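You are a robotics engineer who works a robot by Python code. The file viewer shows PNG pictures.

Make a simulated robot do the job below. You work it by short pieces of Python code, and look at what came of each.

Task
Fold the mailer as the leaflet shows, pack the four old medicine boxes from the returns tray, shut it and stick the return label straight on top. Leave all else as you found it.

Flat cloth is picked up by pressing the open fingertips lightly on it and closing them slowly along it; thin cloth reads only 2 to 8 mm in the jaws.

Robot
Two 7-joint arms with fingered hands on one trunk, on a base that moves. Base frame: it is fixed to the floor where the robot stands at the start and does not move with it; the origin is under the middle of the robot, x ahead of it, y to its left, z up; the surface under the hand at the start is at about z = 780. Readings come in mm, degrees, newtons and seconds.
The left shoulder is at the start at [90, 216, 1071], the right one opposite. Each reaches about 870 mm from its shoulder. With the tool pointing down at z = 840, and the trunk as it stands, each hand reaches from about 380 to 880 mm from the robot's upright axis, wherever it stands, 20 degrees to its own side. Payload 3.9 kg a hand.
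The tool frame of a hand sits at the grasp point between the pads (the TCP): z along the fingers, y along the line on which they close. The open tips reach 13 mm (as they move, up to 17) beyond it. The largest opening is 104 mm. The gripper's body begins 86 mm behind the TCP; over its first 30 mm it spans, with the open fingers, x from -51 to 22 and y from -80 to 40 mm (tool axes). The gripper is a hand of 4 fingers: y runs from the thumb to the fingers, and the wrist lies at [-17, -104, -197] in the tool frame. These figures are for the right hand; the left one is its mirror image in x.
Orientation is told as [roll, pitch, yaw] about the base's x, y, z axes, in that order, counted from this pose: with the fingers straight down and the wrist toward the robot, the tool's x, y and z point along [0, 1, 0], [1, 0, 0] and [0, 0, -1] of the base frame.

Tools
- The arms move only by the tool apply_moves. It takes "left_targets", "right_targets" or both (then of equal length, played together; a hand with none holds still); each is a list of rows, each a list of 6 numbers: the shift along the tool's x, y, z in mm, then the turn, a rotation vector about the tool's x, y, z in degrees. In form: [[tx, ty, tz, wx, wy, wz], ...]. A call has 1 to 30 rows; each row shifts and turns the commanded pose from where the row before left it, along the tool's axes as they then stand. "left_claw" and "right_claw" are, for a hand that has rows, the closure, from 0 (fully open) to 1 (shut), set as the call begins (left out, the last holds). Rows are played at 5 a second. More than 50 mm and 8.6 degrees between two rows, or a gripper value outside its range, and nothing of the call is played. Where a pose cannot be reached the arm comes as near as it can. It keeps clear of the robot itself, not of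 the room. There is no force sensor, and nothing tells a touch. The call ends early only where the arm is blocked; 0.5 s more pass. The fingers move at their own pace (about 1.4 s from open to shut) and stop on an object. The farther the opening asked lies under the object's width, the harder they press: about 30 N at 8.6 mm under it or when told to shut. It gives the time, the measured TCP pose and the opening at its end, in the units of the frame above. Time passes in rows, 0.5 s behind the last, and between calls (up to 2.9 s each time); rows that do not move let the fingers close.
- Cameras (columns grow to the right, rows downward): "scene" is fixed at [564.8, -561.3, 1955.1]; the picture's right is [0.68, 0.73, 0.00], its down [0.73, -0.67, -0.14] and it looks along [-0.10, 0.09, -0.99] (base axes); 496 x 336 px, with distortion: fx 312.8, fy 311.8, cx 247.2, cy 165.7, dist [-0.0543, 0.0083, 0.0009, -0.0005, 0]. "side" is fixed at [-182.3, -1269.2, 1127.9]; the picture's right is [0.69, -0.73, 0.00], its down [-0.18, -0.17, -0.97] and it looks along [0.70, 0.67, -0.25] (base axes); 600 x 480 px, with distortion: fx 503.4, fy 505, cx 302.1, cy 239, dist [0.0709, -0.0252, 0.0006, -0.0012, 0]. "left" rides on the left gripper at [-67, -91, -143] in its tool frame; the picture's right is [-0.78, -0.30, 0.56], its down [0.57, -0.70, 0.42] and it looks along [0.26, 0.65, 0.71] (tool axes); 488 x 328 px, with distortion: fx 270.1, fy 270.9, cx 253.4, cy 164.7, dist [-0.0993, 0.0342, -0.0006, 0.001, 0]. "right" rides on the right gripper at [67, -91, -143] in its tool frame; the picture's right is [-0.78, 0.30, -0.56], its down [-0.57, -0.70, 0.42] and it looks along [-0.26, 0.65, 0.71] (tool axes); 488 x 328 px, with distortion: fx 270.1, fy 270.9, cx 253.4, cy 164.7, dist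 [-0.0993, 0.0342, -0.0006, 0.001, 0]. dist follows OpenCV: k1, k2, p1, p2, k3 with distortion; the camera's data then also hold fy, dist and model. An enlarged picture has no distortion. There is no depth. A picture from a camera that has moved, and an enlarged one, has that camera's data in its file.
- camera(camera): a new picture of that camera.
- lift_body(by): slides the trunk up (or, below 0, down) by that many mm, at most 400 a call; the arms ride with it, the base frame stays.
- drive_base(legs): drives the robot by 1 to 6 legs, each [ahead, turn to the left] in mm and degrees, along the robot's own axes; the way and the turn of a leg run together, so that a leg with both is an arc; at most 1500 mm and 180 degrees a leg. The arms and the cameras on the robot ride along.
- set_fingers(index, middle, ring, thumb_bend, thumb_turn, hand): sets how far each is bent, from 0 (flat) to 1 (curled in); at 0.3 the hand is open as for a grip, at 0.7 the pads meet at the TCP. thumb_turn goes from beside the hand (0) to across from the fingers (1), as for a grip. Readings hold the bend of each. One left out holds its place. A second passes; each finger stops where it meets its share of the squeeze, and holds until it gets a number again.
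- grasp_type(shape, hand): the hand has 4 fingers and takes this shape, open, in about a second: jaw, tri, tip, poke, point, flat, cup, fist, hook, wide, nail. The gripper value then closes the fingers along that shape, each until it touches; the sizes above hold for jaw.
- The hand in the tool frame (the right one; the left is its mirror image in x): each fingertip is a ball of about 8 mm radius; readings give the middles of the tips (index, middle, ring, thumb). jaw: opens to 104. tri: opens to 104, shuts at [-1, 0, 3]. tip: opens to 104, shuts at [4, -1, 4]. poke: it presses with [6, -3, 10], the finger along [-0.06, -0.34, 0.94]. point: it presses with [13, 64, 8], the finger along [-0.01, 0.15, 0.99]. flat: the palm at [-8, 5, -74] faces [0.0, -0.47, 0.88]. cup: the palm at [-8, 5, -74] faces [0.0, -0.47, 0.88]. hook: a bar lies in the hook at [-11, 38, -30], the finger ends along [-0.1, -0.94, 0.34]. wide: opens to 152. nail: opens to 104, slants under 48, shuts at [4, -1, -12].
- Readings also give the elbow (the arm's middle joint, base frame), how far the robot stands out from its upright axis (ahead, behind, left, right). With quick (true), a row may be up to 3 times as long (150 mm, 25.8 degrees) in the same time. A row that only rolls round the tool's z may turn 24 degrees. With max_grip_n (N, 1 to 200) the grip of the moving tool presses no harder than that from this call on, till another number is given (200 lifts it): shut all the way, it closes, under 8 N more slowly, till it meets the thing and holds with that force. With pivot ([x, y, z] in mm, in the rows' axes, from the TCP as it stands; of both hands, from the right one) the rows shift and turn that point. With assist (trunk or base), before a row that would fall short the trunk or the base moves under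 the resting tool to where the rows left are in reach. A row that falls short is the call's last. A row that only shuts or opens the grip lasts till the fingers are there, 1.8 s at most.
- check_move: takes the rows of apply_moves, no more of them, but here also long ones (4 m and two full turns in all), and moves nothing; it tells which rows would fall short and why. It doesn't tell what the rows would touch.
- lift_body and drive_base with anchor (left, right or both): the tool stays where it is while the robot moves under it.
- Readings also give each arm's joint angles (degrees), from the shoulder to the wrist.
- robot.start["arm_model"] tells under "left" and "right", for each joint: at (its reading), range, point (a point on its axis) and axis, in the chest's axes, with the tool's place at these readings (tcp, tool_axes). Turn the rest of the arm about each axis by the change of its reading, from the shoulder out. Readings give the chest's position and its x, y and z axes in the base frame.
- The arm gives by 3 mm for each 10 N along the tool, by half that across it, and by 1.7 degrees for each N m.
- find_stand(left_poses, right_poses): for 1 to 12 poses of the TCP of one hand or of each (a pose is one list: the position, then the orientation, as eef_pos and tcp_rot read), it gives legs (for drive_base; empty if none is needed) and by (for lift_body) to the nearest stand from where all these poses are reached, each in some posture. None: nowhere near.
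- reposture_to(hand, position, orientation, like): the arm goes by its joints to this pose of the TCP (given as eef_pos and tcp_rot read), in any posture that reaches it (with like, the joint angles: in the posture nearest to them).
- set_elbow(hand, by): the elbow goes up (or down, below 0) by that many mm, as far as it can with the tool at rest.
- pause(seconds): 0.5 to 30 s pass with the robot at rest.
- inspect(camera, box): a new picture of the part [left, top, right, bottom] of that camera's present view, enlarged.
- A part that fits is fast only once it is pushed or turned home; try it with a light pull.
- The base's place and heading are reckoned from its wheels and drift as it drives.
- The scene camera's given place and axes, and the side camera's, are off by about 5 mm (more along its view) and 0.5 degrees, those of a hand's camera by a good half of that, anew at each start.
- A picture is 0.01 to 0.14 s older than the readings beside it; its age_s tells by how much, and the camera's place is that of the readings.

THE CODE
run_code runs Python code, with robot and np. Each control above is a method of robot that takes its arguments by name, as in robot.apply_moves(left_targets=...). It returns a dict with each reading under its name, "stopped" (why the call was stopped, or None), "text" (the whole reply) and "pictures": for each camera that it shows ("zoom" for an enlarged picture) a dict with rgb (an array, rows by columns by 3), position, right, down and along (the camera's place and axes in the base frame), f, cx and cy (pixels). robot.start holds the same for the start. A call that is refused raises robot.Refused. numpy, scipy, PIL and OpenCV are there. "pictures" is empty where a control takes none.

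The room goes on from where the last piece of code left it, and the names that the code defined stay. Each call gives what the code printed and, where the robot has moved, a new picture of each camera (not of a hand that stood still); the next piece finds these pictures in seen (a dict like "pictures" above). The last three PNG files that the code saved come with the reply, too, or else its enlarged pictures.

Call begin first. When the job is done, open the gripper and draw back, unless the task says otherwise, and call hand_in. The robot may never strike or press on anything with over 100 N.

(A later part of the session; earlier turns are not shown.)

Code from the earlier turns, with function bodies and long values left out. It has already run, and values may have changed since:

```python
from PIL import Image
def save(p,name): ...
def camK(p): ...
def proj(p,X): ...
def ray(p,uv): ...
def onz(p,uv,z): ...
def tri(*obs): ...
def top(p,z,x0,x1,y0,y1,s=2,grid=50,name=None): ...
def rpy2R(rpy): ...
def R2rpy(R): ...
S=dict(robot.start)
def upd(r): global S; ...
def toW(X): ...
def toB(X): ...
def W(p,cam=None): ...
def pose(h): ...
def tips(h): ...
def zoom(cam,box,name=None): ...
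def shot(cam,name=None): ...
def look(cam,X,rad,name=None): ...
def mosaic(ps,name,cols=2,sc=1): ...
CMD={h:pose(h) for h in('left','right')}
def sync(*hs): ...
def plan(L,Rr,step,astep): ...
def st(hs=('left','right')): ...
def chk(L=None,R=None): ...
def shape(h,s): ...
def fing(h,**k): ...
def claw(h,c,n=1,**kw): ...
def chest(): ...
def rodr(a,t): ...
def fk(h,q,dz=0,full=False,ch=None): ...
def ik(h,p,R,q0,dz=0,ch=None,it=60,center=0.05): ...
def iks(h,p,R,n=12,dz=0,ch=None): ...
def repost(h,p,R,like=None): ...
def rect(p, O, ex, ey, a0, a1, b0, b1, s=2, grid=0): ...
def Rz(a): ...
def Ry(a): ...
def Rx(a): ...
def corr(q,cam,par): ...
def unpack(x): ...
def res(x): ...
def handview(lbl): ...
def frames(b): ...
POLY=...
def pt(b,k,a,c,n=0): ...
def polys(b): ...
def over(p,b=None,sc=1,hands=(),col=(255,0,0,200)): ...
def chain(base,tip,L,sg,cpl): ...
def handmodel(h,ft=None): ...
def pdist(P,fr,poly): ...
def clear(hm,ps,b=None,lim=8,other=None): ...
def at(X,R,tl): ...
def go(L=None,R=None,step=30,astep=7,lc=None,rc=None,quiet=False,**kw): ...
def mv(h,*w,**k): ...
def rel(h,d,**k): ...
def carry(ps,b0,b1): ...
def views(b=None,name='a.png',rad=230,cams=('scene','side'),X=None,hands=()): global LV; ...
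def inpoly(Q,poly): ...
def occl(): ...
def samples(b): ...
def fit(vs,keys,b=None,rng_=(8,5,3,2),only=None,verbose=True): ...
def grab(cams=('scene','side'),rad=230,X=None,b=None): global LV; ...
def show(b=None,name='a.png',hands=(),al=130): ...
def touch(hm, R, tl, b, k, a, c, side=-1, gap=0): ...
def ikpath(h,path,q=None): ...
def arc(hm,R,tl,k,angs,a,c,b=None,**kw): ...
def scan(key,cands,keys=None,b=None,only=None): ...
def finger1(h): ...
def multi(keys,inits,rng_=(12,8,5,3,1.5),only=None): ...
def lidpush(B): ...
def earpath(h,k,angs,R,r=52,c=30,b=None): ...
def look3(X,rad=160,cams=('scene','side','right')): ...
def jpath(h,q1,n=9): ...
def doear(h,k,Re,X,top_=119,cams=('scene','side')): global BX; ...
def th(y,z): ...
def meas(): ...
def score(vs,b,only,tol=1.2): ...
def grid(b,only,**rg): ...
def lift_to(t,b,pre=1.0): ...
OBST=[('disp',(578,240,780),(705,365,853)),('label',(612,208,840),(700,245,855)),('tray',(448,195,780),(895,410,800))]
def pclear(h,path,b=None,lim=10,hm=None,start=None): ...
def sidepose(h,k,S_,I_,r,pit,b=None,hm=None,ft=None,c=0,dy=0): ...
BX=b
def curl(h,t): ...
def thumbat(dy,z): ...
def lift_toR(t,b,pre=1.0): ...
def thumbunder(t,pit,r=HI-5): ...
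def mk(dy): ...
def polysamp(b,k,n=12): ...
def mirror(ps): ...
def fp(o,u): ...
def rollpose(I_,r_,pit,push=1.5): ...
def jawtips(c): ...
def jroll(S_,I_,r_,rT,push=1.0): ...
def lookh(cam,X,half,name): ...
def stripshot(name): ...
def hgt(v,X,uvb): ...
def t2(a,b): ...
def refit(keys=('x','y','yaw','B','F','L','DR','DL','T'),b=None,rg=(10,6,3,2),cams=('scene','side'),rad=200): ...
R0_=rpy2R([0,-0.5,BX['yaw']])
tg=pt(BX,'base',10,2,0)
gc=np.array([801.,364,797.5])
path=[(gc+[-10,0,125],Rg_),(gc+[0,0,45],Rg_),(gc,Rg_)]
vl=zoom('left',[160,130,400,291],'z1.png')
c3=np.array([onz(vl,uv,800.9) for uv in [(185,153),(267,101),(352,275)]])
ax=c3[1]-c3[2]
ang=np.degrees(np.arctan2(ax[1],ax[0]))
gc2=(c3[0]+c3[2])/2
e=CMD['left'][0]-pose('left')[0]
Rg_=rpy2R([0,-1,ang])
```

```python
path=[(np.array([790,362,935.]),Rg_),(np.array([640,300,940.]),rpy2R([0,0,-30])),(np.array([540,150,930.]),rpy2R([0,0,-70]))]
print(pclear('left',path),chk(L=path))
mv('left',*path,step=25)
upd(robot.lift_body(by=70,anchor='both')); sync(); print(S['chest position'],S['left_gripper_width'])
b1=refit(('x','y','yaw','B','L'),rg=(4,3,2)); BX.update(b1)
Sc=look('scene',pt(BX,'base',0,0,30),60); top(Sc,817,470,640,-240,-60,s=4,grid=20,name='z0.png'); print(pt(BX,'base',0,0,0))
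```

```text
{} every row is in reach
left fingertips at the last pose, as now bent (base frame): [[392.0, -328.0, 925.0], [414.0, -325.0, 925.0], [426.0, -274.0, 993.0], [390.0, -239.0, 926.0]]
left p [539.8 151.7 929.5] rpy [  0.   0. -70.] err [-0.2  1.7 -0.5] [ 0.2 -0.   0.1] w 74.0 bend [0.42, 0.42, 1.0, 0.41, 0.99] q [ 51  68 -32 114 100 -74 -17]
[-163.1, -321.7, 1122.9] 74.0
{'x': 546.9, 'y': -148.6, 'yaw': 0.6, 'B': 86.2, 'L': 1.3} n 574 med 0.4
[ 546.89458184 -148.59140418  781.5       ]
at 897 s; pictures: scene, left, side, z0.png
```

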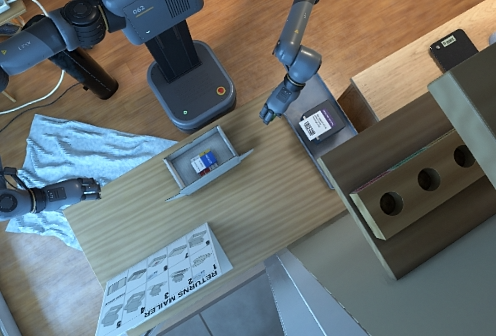

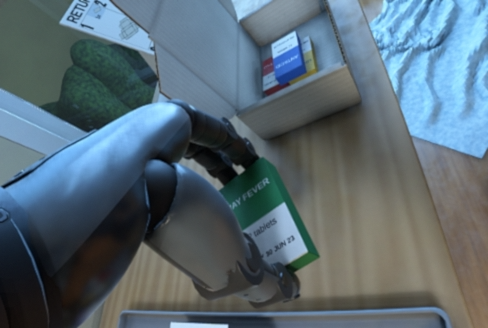

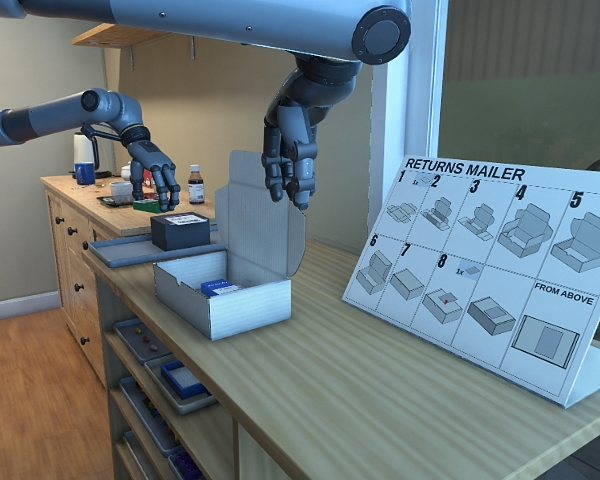

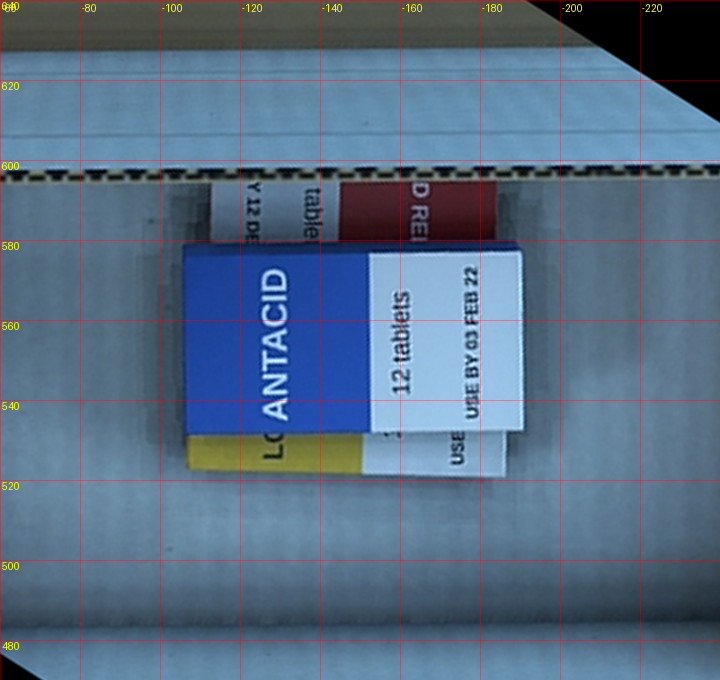

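```python
Rm=rpy2R([0,-1,-90+BX['yaw']])
tg=pt(BX,'base',-42,0,0); tg[2]=817
path=[(np.array([505,50,915.]),Rm),(np.array([tg[0],tg[1],905.]),Rm),(tg+[0,0,25],Rm),(tg,Rm)]
print(pclear('left',path))
mv('left',*path[:2],step=25); sync('left')
mv('left',path[2],step=15); e=path[2][0]-pose('left')[0]
mv('left',(tg+[e[0],e[1],0],Rm),step=6)
t2_=pt(BX,'base',-6,0,0); t2_[2]=817
mv('left',(t2_+[e[0],e[1],0],Rm),step=5); rel('left',[0,0,-2],quiet=True)
claw('left',0.08,n=4); print(S['left_gripper_width'])
rel('left',[0,0,30],step=10,quiet=True); rel('left',[-15,0,70],step=20,quiet=True)
mv('left',(np.array([480,120,930.]),rpy2R([0,0,-60])),step=35)
Sc=look('scene',pt(BX,'base',0,0,20),90,'z0.png')
Sl=zoom('side',[345,150,600,354]); Image.fromarray(Sl['rgb']).resize((1200,958),Image.LANCZOS).save('z1.png')
```

```text
{}
left p [ 505.4 -149.2  905.2] rpy [  0.  -1. -89.] err [ 0.5 -0.2  0.2] [-0. -0.  0.] w 75.6 bend [0.41, 0.42, 1.0, 0.41, 0.99] q [ 66  25 -57  96  79 -66 -14]
left p [ 505.1 -147.3  843.4] rpy [  0.  -1. -89.] err [0.2 1.8 1.4] [-0. -0.  0.] w 75.6 bend [0.42, 0.42, 1.0, 0.41, 0.99] q [ 61  24 -61  94  75 -61 -17]
left p [ 504.2 -150.4  817.3] rpy [  0.  -1. -89.] err [-0.5  0.4  0.3] [-0. -0.  0.] w 73.2 bend [0.41, 0.42, 1.0, 0.42, 0.98] q [ 60  22 -62  92  74 -59 -18]
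left p [ 539.1 -151.   816.8] rpy [  0.  -1. -89.] err [-1.6 -0.6 -0.2] [-0. -0.  0.] w 75.4 bend [0.41, 0.42, 1.0, 0.41, 0.99] q [ 63  19 -61  83  79 -59 -25]
93.6
left p [478.8 121.9 930.2] rpy [  0.  -0. -60.] err [-1.2  1.9  0.2] [-0.  -0.1 -0.2] w 93.6 bend [0.34, 0.33, 0.95, 0.35, 0.98] q [ 38  73 -35 133  82 -61   3]
at 911 s; pictures: scene, left, side, z0.png, z1.png
```

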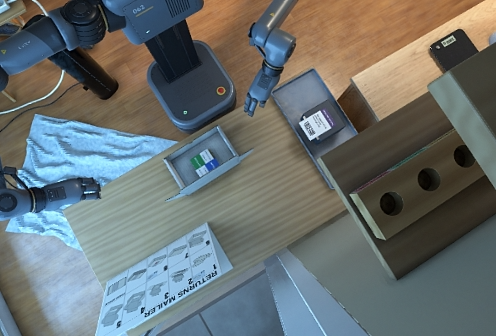

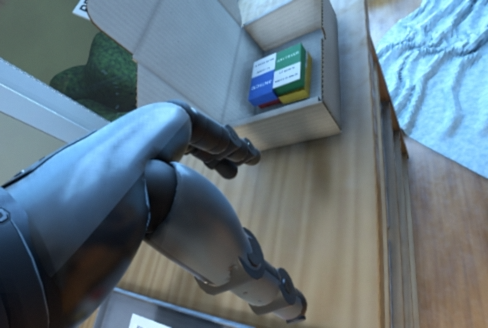

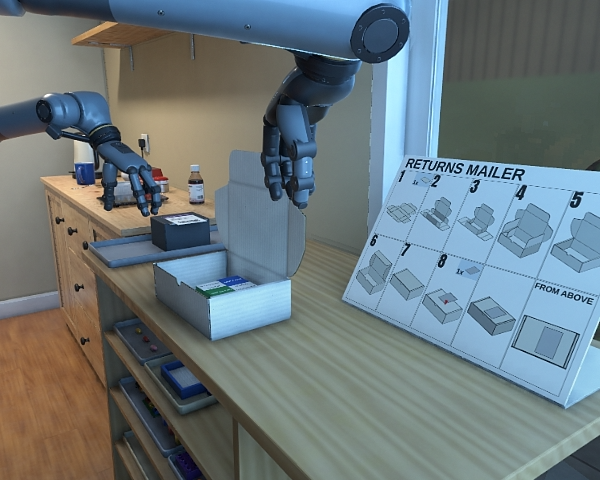

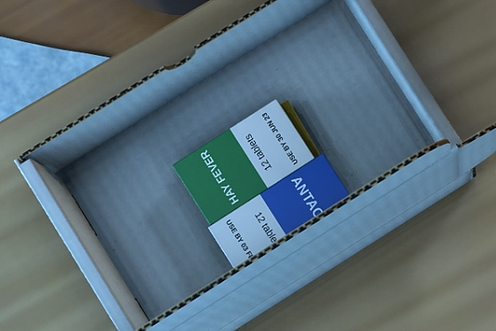

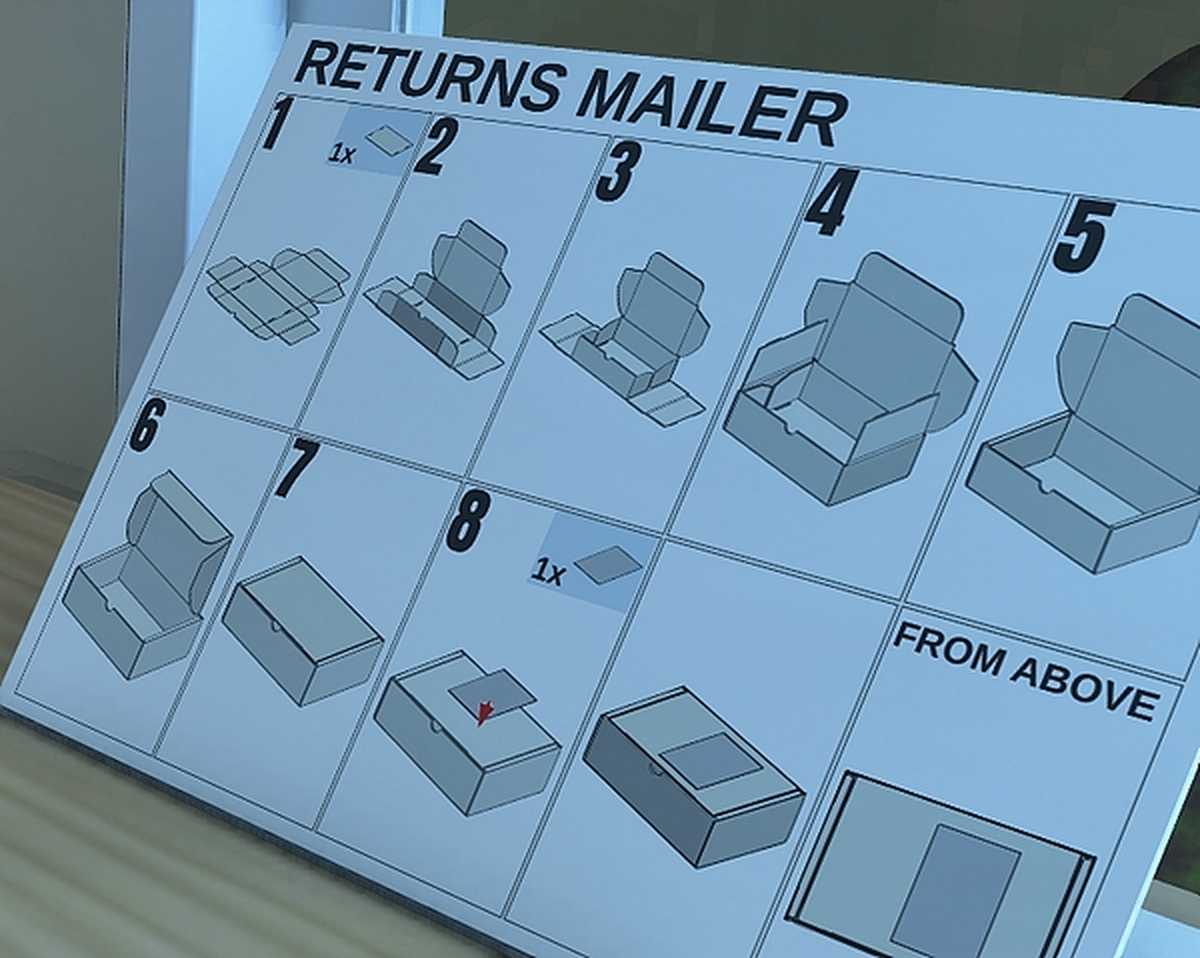

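```python
print(POLY['T'],POLY['L'])
shape('right','wide'); upd(robot.pause(seconds=0.5)); ftRw=np.array(S['right_fingertips']); hmRw=handmodel('right'); print(ftRw)
c_=pt(BX,'base',0,0,0); OBST.append(('stack',(c_[0]-30,c_[1]-44,783),(c_[0]+64,c_[1]+44,818)))
for pit in (10,16,22):
  for a_,bb_ in ((-20,-58),(-20,-66)):
    Rh=rpy2R([0,pit,90+BX['yaw']]); hold=at(pt(BX,'base',a_,bb_,9),Rh,ftRw[1])
    print(pit,a_,bb_,np.round(hold[0]),pclear('right',[hold],start=(hold[0]+[0,0,100],Rh)))
```

```text
[(0, -100), (42, -100), (56, -94), (62, -80), (62, 80), (56, 94), (42, 100), (0, 100)] [(0, -103.6), (144.7, -103.6), (144.7, 103.6), (0, 103.6)]
[[ 14.6  81.8 -13.8]
 [-11.2  84.3 -12.6]
 [-36.7  84.1 -17. ]
 [  0.3 -83.9 -14.3]]
10 -20 -58 [ 517. -292.  793.] {'stack': (0, ('mid2', -0.7)), 'base': (0, ('midT', -0.5)), 'UR': (0, ('palm', 6.2)), 'IR': (0, ('palm', 7.1)), 'table': (0, ('midT', 2.5))}
10 -20 -66 [ 517. -300.  793.] {'stack': (0, ('mid2', 7.3)), 'base': (0, ('midT', -0.5)), 'FR': (0, ('idx1', 8.8)), 'SR': (0, ('palm', 7.1)), 'UR': (0, ('idx1', 2.8)), 'IR': (0, ('idx1', 3.1)), 'table': (0, ('midT', 2.5))}
16 -20 -58 [ 517. -291.  802.] {'stack': (0, ('mid2', -2.3)), 'base': (0, ('midT', -0.5)), 'table': (0, ('midT', 2.5))}
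16 -20 -66 [ 517. -299.  802.] {'stack': (0, ('mid2', 5.7)), 'base': (0, ('midT', -0.5)), 'table': (0, ('midT', 2.5))}
22 -20 -58 [ 517. -290.  810.] {'stack': (0, ('mid2', -4.0)), 'base': (0, ('midT', -0.5)), 'table': (0, ('midT', 2.5))}
22 -20 -66 [ 517. -298.  810.] {'stack': (0, ('mid2', 3.9)), 'base': (0, ('midT', -0.5)), 'table': (0, ('midT', 2.5))}
at 913 s; pictures: scene, right, side
```

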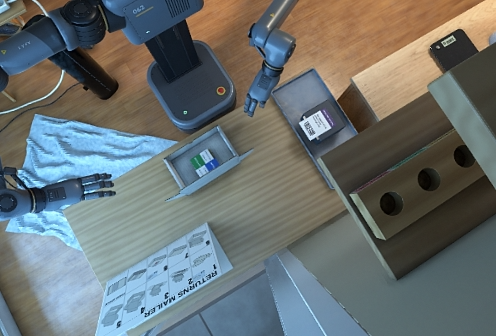

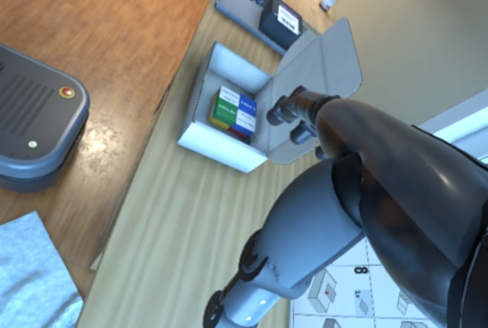

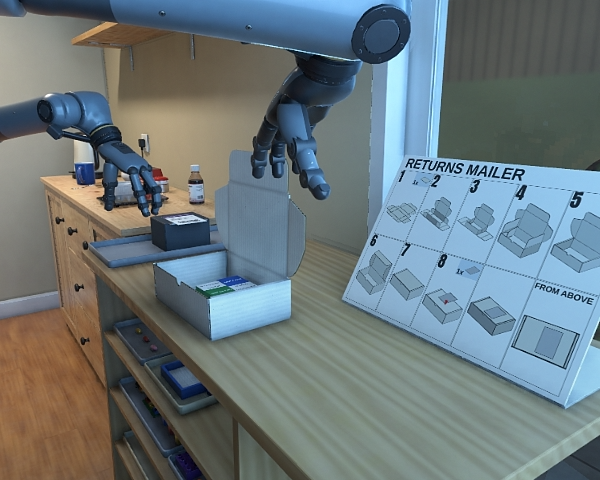

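```python
sync()
Rh=rpy2R([0,14,90+BX['yaw']]); hold=at(pt(BX,'base',-22,-67,9),Rh,ftRw[1])
path=[(hold[0]+[0,-10,130],Rh),(hold[0]+[0,0,45],Rh)]
print(pclear('right',path))
mv('right',*path,step=25); sync('right'); mv('right',(hold[0]+[0,0,12],Rh),step=10); print(tips('right'))
rel('right',[0,0,-22],step=6); print(tips('right'))
finger1('left'); ft1=np.array(S['left_fingertips']); hm1=handmodel('left')
upd(robot.lift_body(by=90,anchor='both')); sync('left'); print(S['chest position'],pose('right')[0],CMD['right'][0])
def tuckpose(t,Rq,off=30,pre=0.0,b=None,c=15):
    b=dict(b or BX,T=t); Ec=pt(b,'T',62,c,-1.5)
    X=Ec+(8-pre)*np.array([np.sin(np.radians(off)),0,np.cos(np.radians(off))])
    return at(X,Rq,ft1[0]),b,X
for yw_,pit in [(-25,-10),(-35,-15),(-15,-20)]:
    Rq=rpy2R([0,pit,yw_]); TP=[tuckpose(t,Rq) for t in (0,30,60,90,105)]
    print(yw_,pit,chk(L=[(TP[0][0][0]+[-30,0,40],Rq)]+[x[0] for x in TP]).split('\n')[0],[clear(hm1,x[0],x[1],other=(handmodel('right'),pose('right'))) for x in TP])
```

```text
{}
right p [ 514.5 -297.9  843.4] rpy [ 0. 14. 91.] err [-0.7  2.9 -0.3] [0.1 0.  0. ] w 151.2 bend [0.14, 0.16, 0.12, 0.0, 0.96] q [  84   83 -107   88  -48   58   91]
right p [ 515.4 -302.4  810.8] rpy [ 0. 14. 91.] err [ 0.2 -1.7  0.1] [0.1 0.  0. ] w 151.2 bend [0.14, 0.16, 0.12, 0.0, 0.96] q [  80   81 -107   86  -47   55   89]
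[[ 499.97282835 -219.84676083  804.54523357]
 [ 525.74901963 -217.4381885   802.77980369]
 [ 551.23858576 -216.30834523  807.09900181]
 [ 515.95514907 -380.4158085   844.83637845]]
right p [ 516.4 -303.7  795. ] rpy [-1. 12. 91.] err [ 1.2 -3.   6.3] [ 1.6 -0.6  0.2] w 151.2 bend [0.14, 0.16, 0.12, 0.0, 0.96] q [  77   80 -106   85  -45   54   86]
[[ 500.81305311 -221.07620909  790.76266715]
 [ 526.77182556 -218.33941188  791.72810693]
 [ 552.0419932  -217.49073613  793.91862664]
 [ 516.79948535 -382.61273865  826.97887349]]
[[-16.5, 91.9, -19.9], [11.0, -8.7, -55.2], [29.4, -10.2, -61.2], [-25.4, 33.4, -32.8]]
[-165.6, -320.5, 1213.7] [ 515.90320231 -300.68171851  795.8       ] [ 515.19807379 -300.75649852  788.66828965]
-25 -10 every row is in reach [{'T': ('idxT', -0.0)}, {'T': ('idxT', -0.0)}, {'T': ('idxT', -0.0)}, {'T': ('idxT', -0.9)}, {'T': ('idxT', -2.1)}]
-35 -15 every row is in reach [{'T': ('idxT', -0.0)}, {'T': ('idxT', -0.0)}, {'T': ('idxT', -0.0)}, {'T': ('idxT', -0.9)}, {'T': ('idxT', -2.1)}]
-15 -20 every row is in reach [{'T': ('idxT', -0.0)}, {'T': ('idxT', -0.0)}, {'T': ('idxT', -0.0)}, {'T': ('idxT', -0.9)}, {'T': ('idxT', -2.1)}]
at 926 s; pictures: scene, right, left, side
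```

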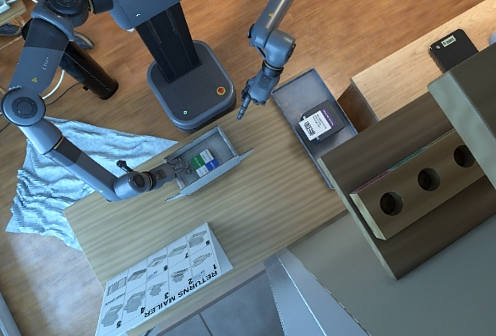

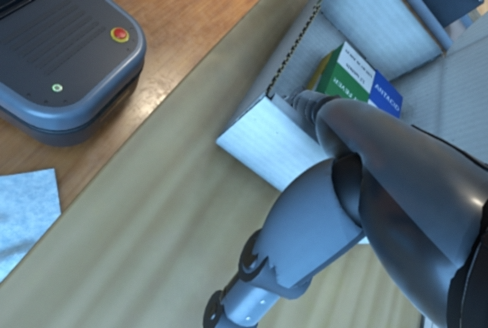

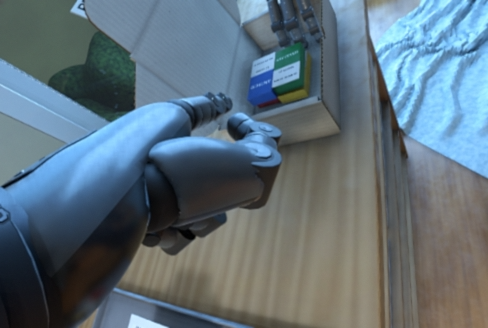

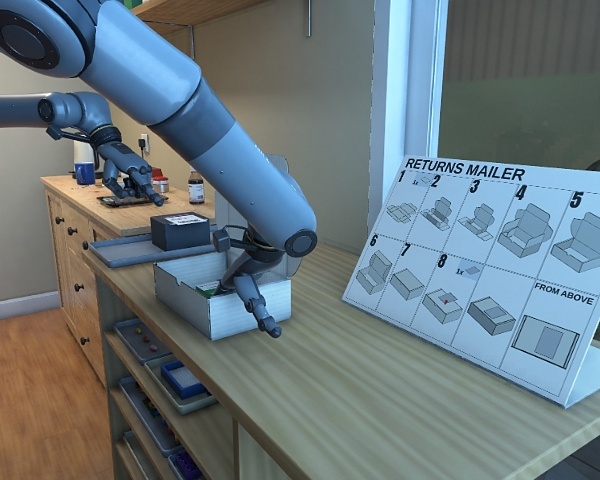

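```python
b1=refit(('x','y','yaw','B','L','T'),rg=(4,3,2),cams=('scene','side','left')); BX.update(b1)
Rq=rpy2R([0,-12,-25])
def tuckball(t,b=None,c=15,off=30):
    b=dict(b or BX,T=t)
    f=frames(b)['T']; nrm=-f[3]; angn=np.degrees(np.arctan2(nrm[0],nrm[2]))   # outer normal, from vertical toward +x
    if angn>off: return pt(b,'T',62,c,-1.5)+8*np.array([np.sin(np.radians(off)),0,np.cos(np.radians(off))])
    return pt(b,'T',62-8*np.radians(off-angn),c,-9.5)
X0=tuckball(BX['T']); print(X0)
p0=at(X0+[0,0,6],Rq,ft1[0])
path=[(np.array([470,50,1080.]),rpy2R([0,-12,-40])),(p0[0]+[0,0,35],Rq)]
print(pclear('left',path))
mv('left',*path,step=30); sync('left'); mv('left',p0,step=10); print(tips('left')[0])
lookh('left',X0,50,'z0.png'); look('scene',X0,40,'z1.png'); look('side',X0,60,'z2.png');
```

```text
{'x': 546.8, 'y': -148.3, 'yaw': 0.6, 'B': 85.9, 'L': 1.8, 'T': -0.0} n 601 med 0.46
[ 639.56263805 -132.4515559  1062.23398177]
{}
left p [ 571.5  -81.  1064.7] rpy [ -0. -12. -25.] err [2.7 0.3 0. ] [-0.   0.1  0.4] w 48.4 bend [0.0, 1.0, 1.0, 1.0, 0.51] q [ 60  31 -56 112  30 -79  57]
left p [ 567.9  -81.  1030.7] rpy [ -0. -12. -25.] err [-0.9  0.3  1. ] [-0.   0.1 -0.1] w 49.6 bend [0.0, 1.0, 1.0, 1.0, 0.51] q [ 57  31 -58 112  26 -76  58]
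[ 640.8958047  -134.11287992 1073.92667449]
at 930 s; pictures: scene, left, side, z0.png, z1.png, z2.png
```

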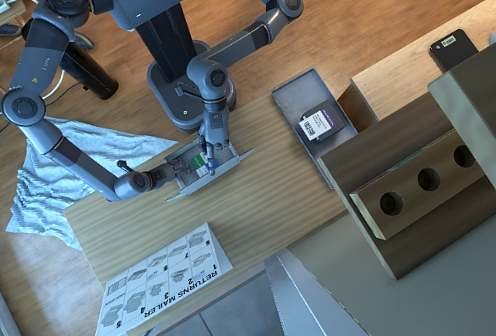

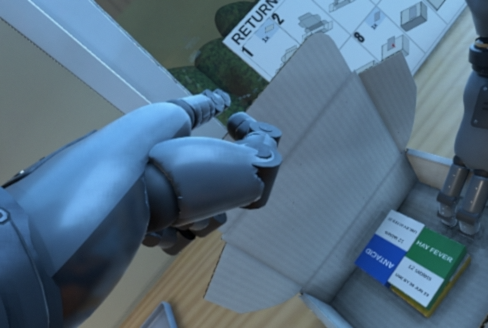

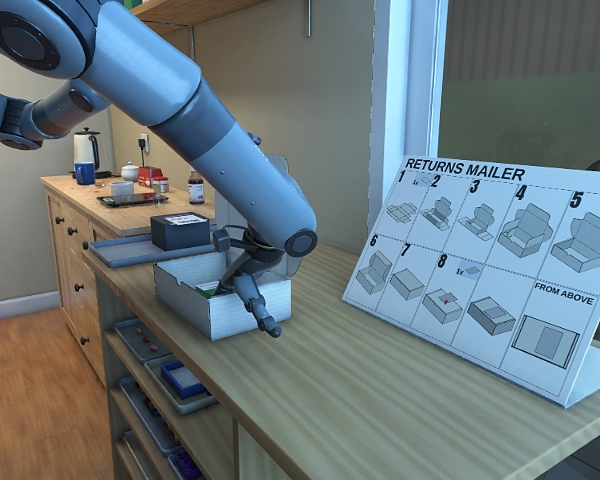

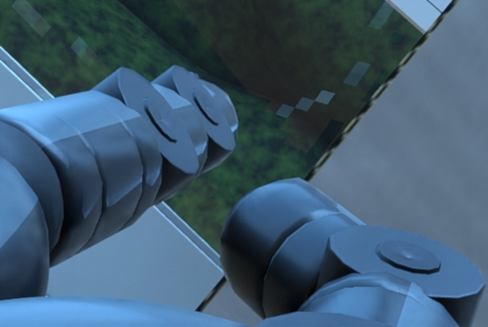

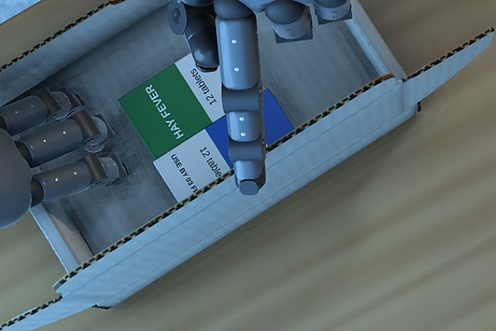

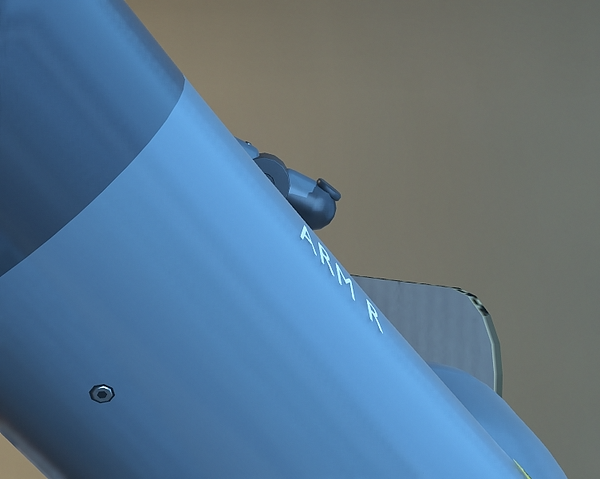

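```python
ft1=np.array(S['left_fingertips']); print(ft1[0])
e=CMD['left'][0]-pose('left')[0]
def tp(t,dz=0,b=None): p_=at(tuckball(t,b)+[0,0,dz],Rq,ft1[0]); return (p_[0]+e,Rq)
mv('left',tp(0,1.5),step=4); print(tips('left')[0])
mv('left',tp(6,-1.5),tp(12,-2),tp(20,-2),tp(28,-2),tp(36,-2),tp(45,-2),step=6); print(tips('left')[0],tuckball(45))
grab(cams=('scene','side','left'),rad=150,X=pt(BX,'base',50,0,170))
b1=grid(BX,('T','L','DL','DR'),L=np.arange(-10,25,2.),T=np.arange(0,70,3.)); show(b1)
```

```text
[-17.2  95.6 -24. ]
left p [ 567.2  -79.9 1020.9] rpy [ -0. -12. -25.] err [-0.2 -0.2  1.6] [-0.   0.1 -0.1] w 49.4 bend [0.0, 1.0, 1.0, 1.0, 0.51] q [ 56  31 -59 112  25 -75  58]
[ 640.16660082 -133.03665425 1064.12667449]
left p [ 520.7  -80.9 1005.8] rpy [ -0. -13. -25.] err [-1.8 -0.8  5.3] [-0.8 -0.7  0. ] w 52.0 bend [0.0, 1.0, 1.0, 1.0, 0.51] q [ 51  32 -63 120  18 -78  63]
[ 595.50478168 -134.38493259 1056.65310792] [ 594.62525384 -132.89613337 1046.91747149]
grid {'L': np.float64(14.0), 'T': np.float64(0.0)} 21.0
at 934 s; pictures: scene, left, side, a.png
```

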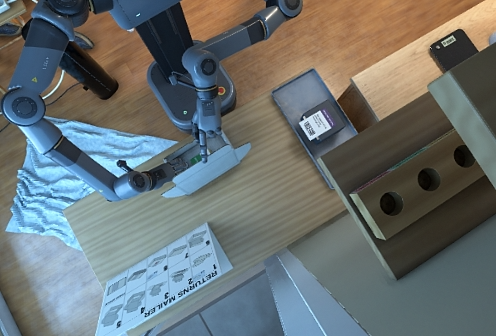

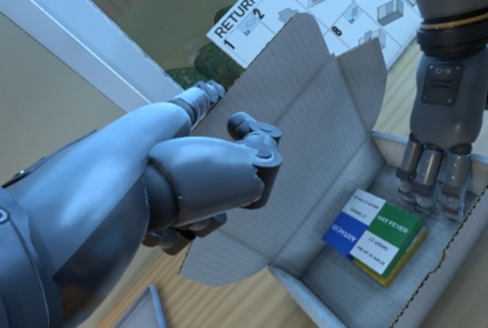

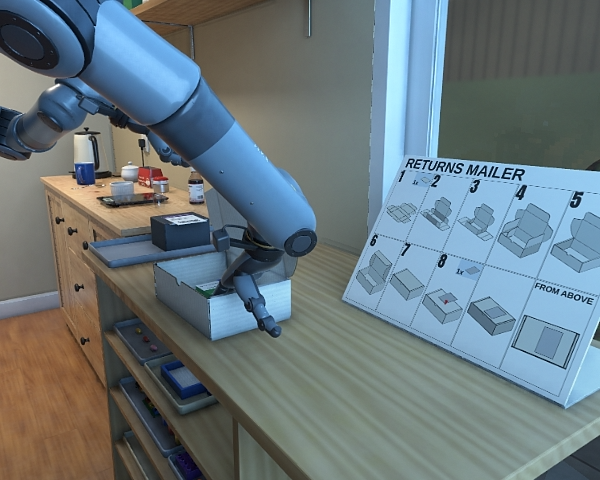

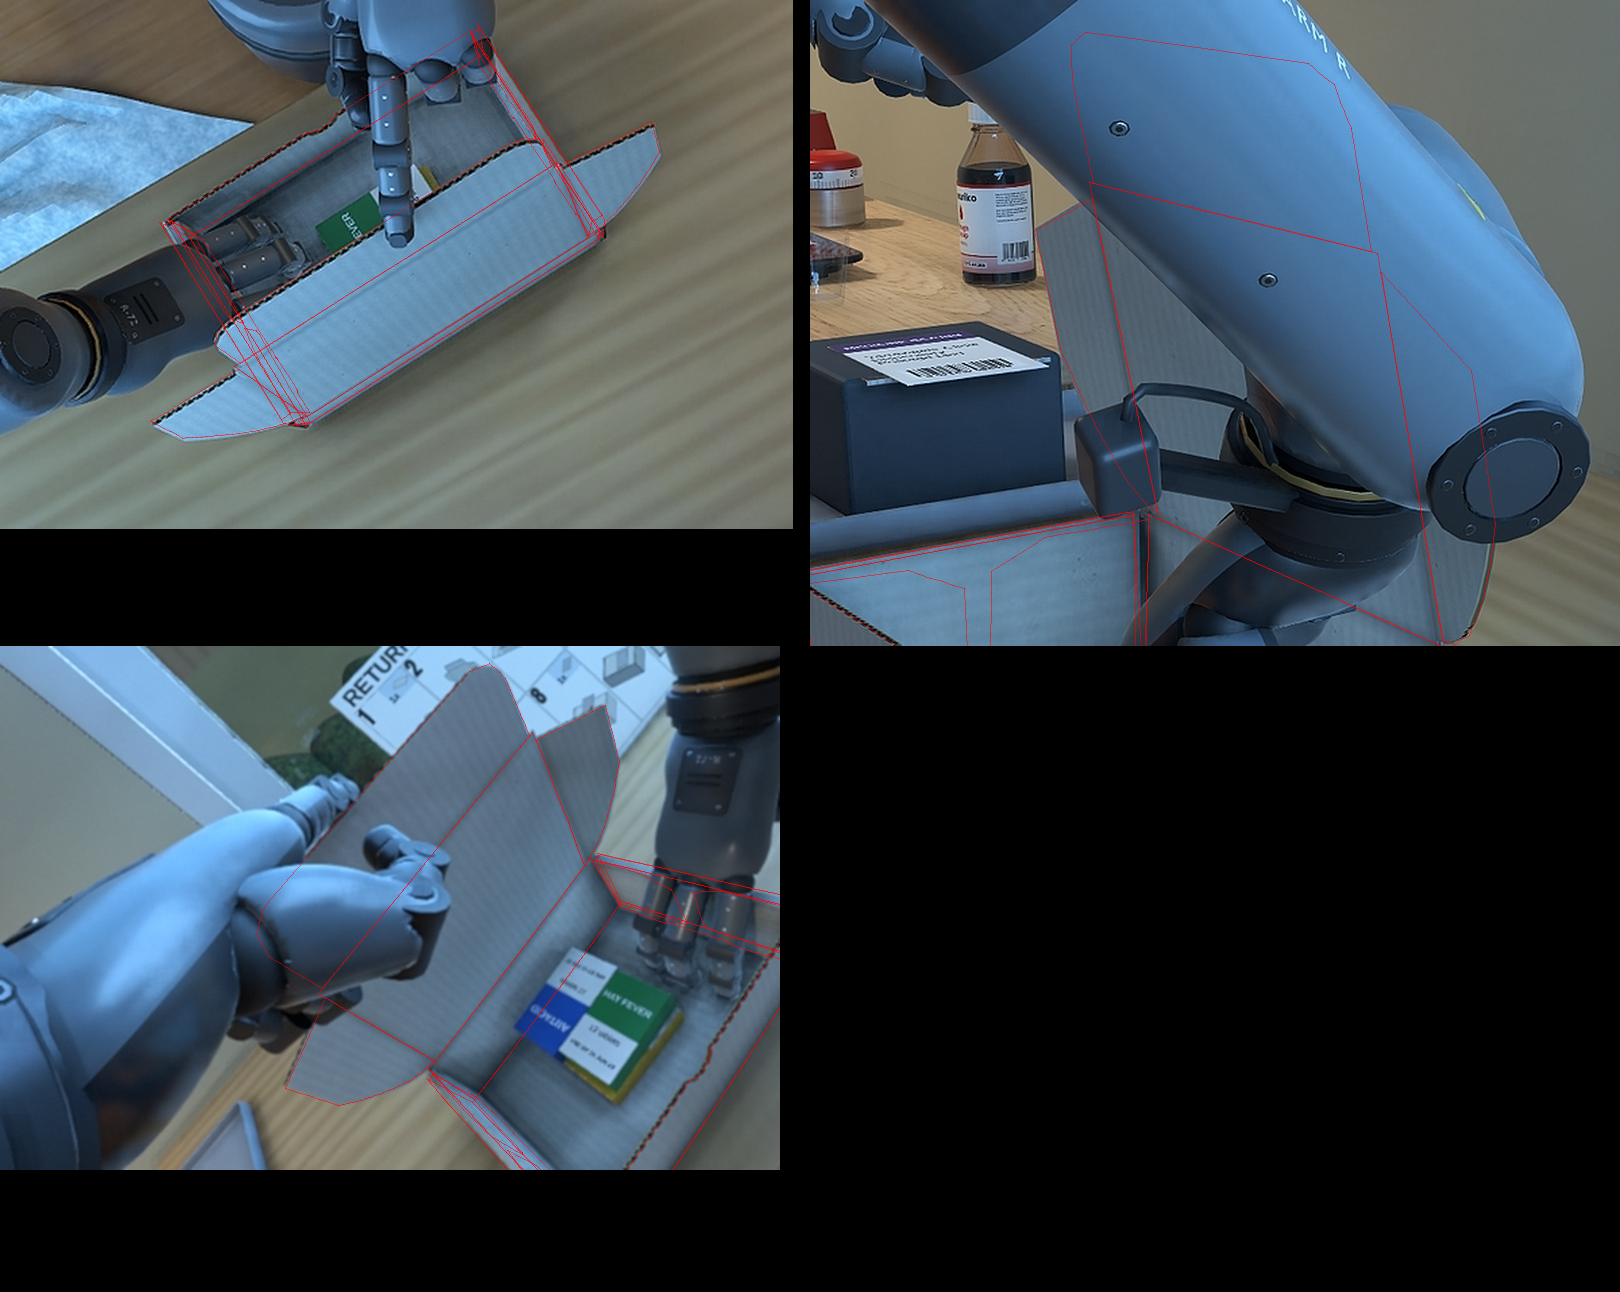

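```python
b1=fit(list(LV.values()),['L','T','B'],b1,rng_=(4,3,2)); print(S['left_fingertips'][0])
rel('left',[-15,0,-12],step=5); print(tips('left')[0],S['left_fingertips'][0])
grab(cams=('scene','side','left'),rad=150,X=pt(BX,'base',50,0,170))
b1=grid(BX,('T','L','DL','DR'),L=np.arange(-10,30,2.),T=np.arange(-10,70,3.)); b1=fit(list(LV.values()),['L','T','B'],b1,rng_=(4,3,2)); show(b1)
```

```text
{'L': 12.3, 'T': 1.9, 'B': 86.5} n 418 med 0.34
[-17.2, 99.5, -29.1]
left p [506.6 -79.9 993.3] rpy [ -1. -13. -25.] err [-0.9  0.3  4.8] [-1.  -0.9 -0.3] w 53.3 bend [0.0, 1.0, 1.0, 1.0, 0.51] q [ 49  33 -64 122  15 -78  64]
[ 582.50972623 -133.4275429  1049.1043955 ] [-16.4, 101.8, -33.3]
grid {'L': np.float64(20.0), 'T': np.float64(-4.0)} 20.3
{'L': 14.6, 'T': 2.3, 'B': 89.0} n 419 med 0.41
at 935 s; pictures: scene, left, side, a.png
```

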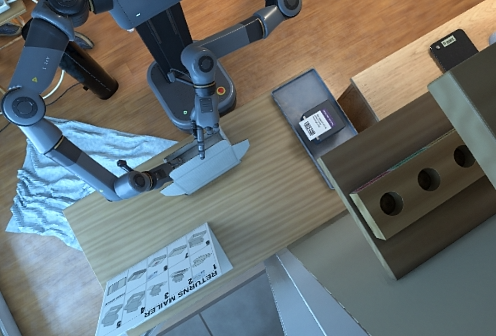

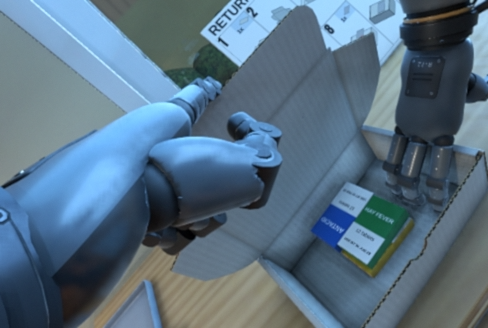

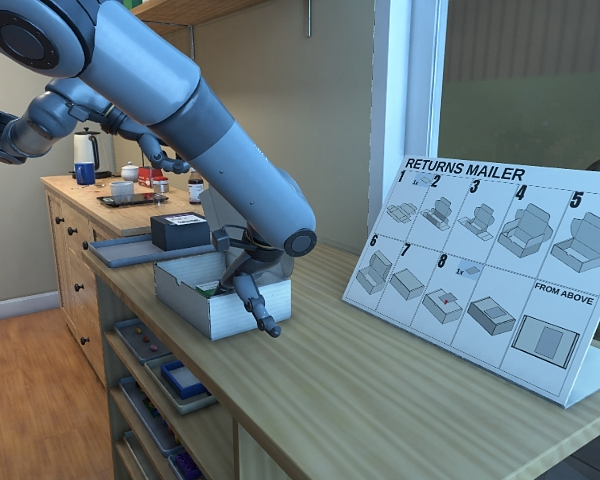

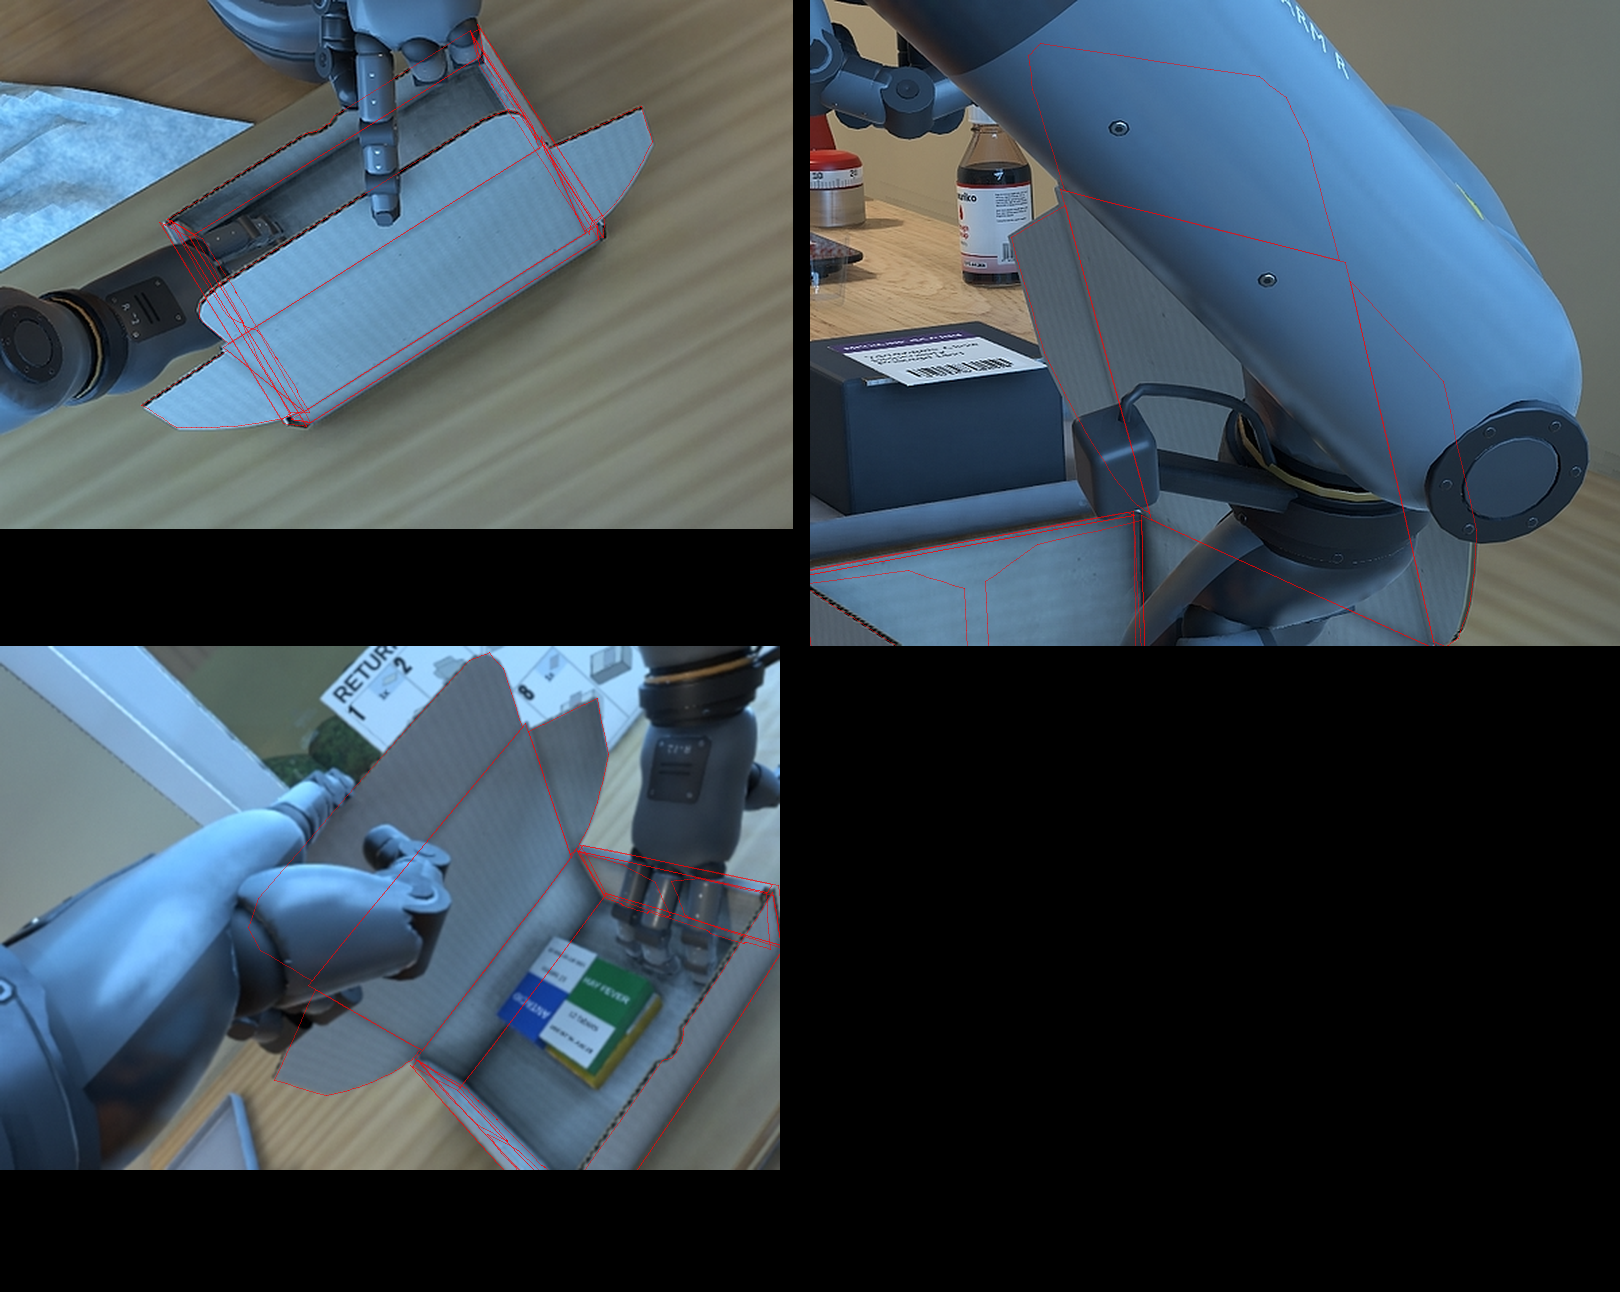

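```python
mv('left',tp(36,3),tp(20,3),tp(6,3),tp(0,25),step=8)
rel('left',[-20,0,25],step=15,quiet=True)
shape('left','point'); upd(robot.pause(seconds=1.0)); ft1=np.array(S['left_fingertips']); print(ft1); sync('left')
b1=refit(('x','y','yaw','B','L','T','DR','DL'),rg=(6,4,3,2),cams=('scene','side','left')); BX.update(b1)
Rq=rpy2R([0,-8,-25])
X0=tuckball(BX['T']); print(X0)
p0=at(X0+[0,0,5],Rq,ft1[0])
print(pclear('left',[(p0[0]+[0,0,20],Rq),p0]),chk(L=[p0,at(tuckball(105),Rq,ft1[0])]))
```

```text
left p [ 567.2  -80.2 1043.9] rpy [ -0. -12. -25.] err [-0.3 -0.5  1.1] [-0.   0.2 -0.1] w 49.0 bend [0.0, 1.0, 1.0, 1.0, 0.51] q [ 58  31 -57 113  27 -77  58]
[[-12.3  62.3   0.3]
 [ 11.2  -6.8 -56.5]
 [ 29.4 -10.2 -61.2]
 [-18.4  29.7 -26.4]]
{'x': 548.3, 'y': -148.6, 'yaw': -0.3, 'B': 87.6, 'L': -2.8, 'T': 9.5, 'DR': 18.2, 'DL': 14.3} n 497 med 0.59
[ 639.59431806 -134.0117275  1061.90480742]
{'T': (1, ('idxT', 4.6))} every row is in reach
left fingertips at the last pose, as now bent (base frame): [[381.0, -570.0, 992.0], [334.0, -505.0, 1038.0], [342.0, -488.0, 1042.0], [349.0, -553.0, 1013.0]]
at 941 s; pictures: scene, left, side, 1462_zoom.png, 1464_zoom.png
```

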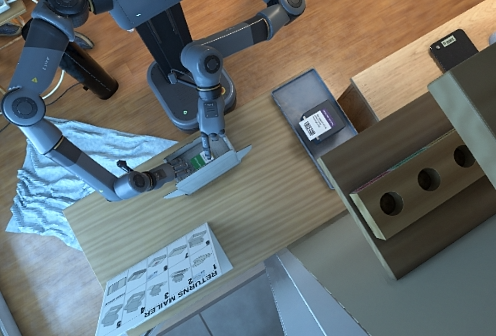

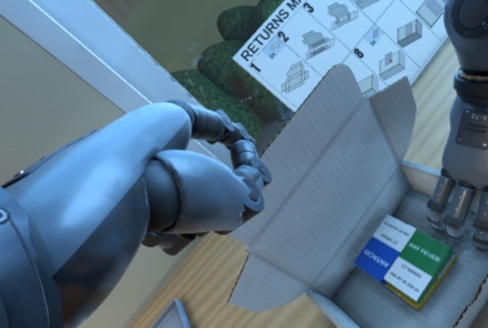

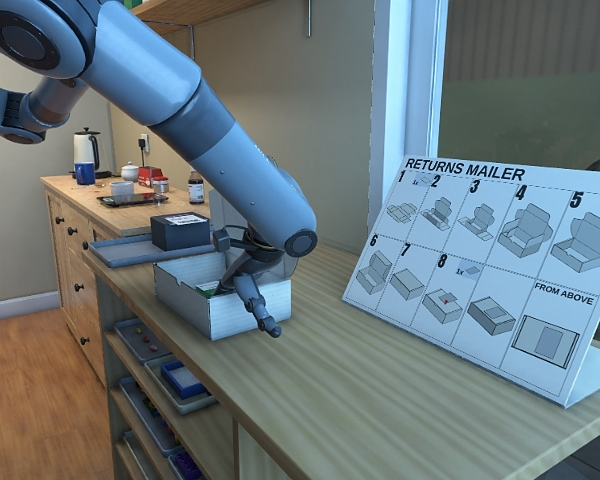

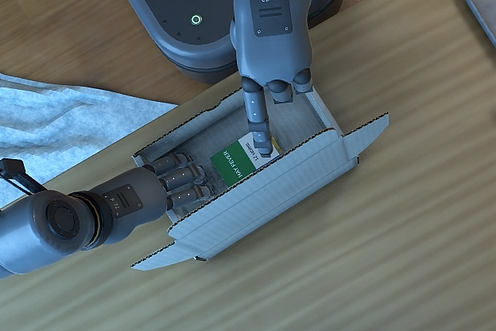

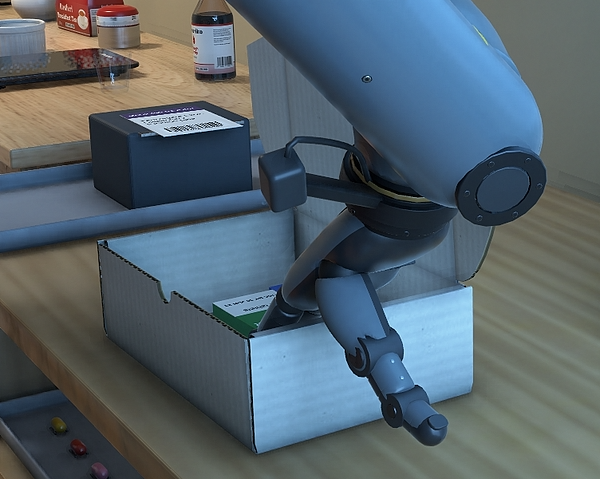

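```python
BX.update(x=546.8,y=-148.3,yaw=0.6,B=87.5,L=2,T=0,DR=9,DL=1)
b1=grid(BX,('T','L','DL','DR'),L=np.arange(-2,14,0.7),T=np.arange(-4,8,2.)); b1=fit(list(LV.values()),['x','y','yaw','L','T','B','DR','DL'],b1,rng_=(3,2)); show(b1); BX.update(b1)
X0=tuckball(BX['T']); print(X0,tips('left')[0])
```

```text
grid {'L': np.float64(5.699999999999999), 'T': np.float64(0.0)} 20.7
{'x': 547.1, 'y': -148.3, 'yaw': 0.5, 'L': 3.3, 'T': 2.0, 'B': 89.3, 'DR': 8.6, 'DL': 0.6} n 519 med 0.46
[ 616.36435894 -132.75716417 1062.40253381] [ 596.80306962 -116.62678526 1082.56745813]
at 941 s; pictures: a.png
```

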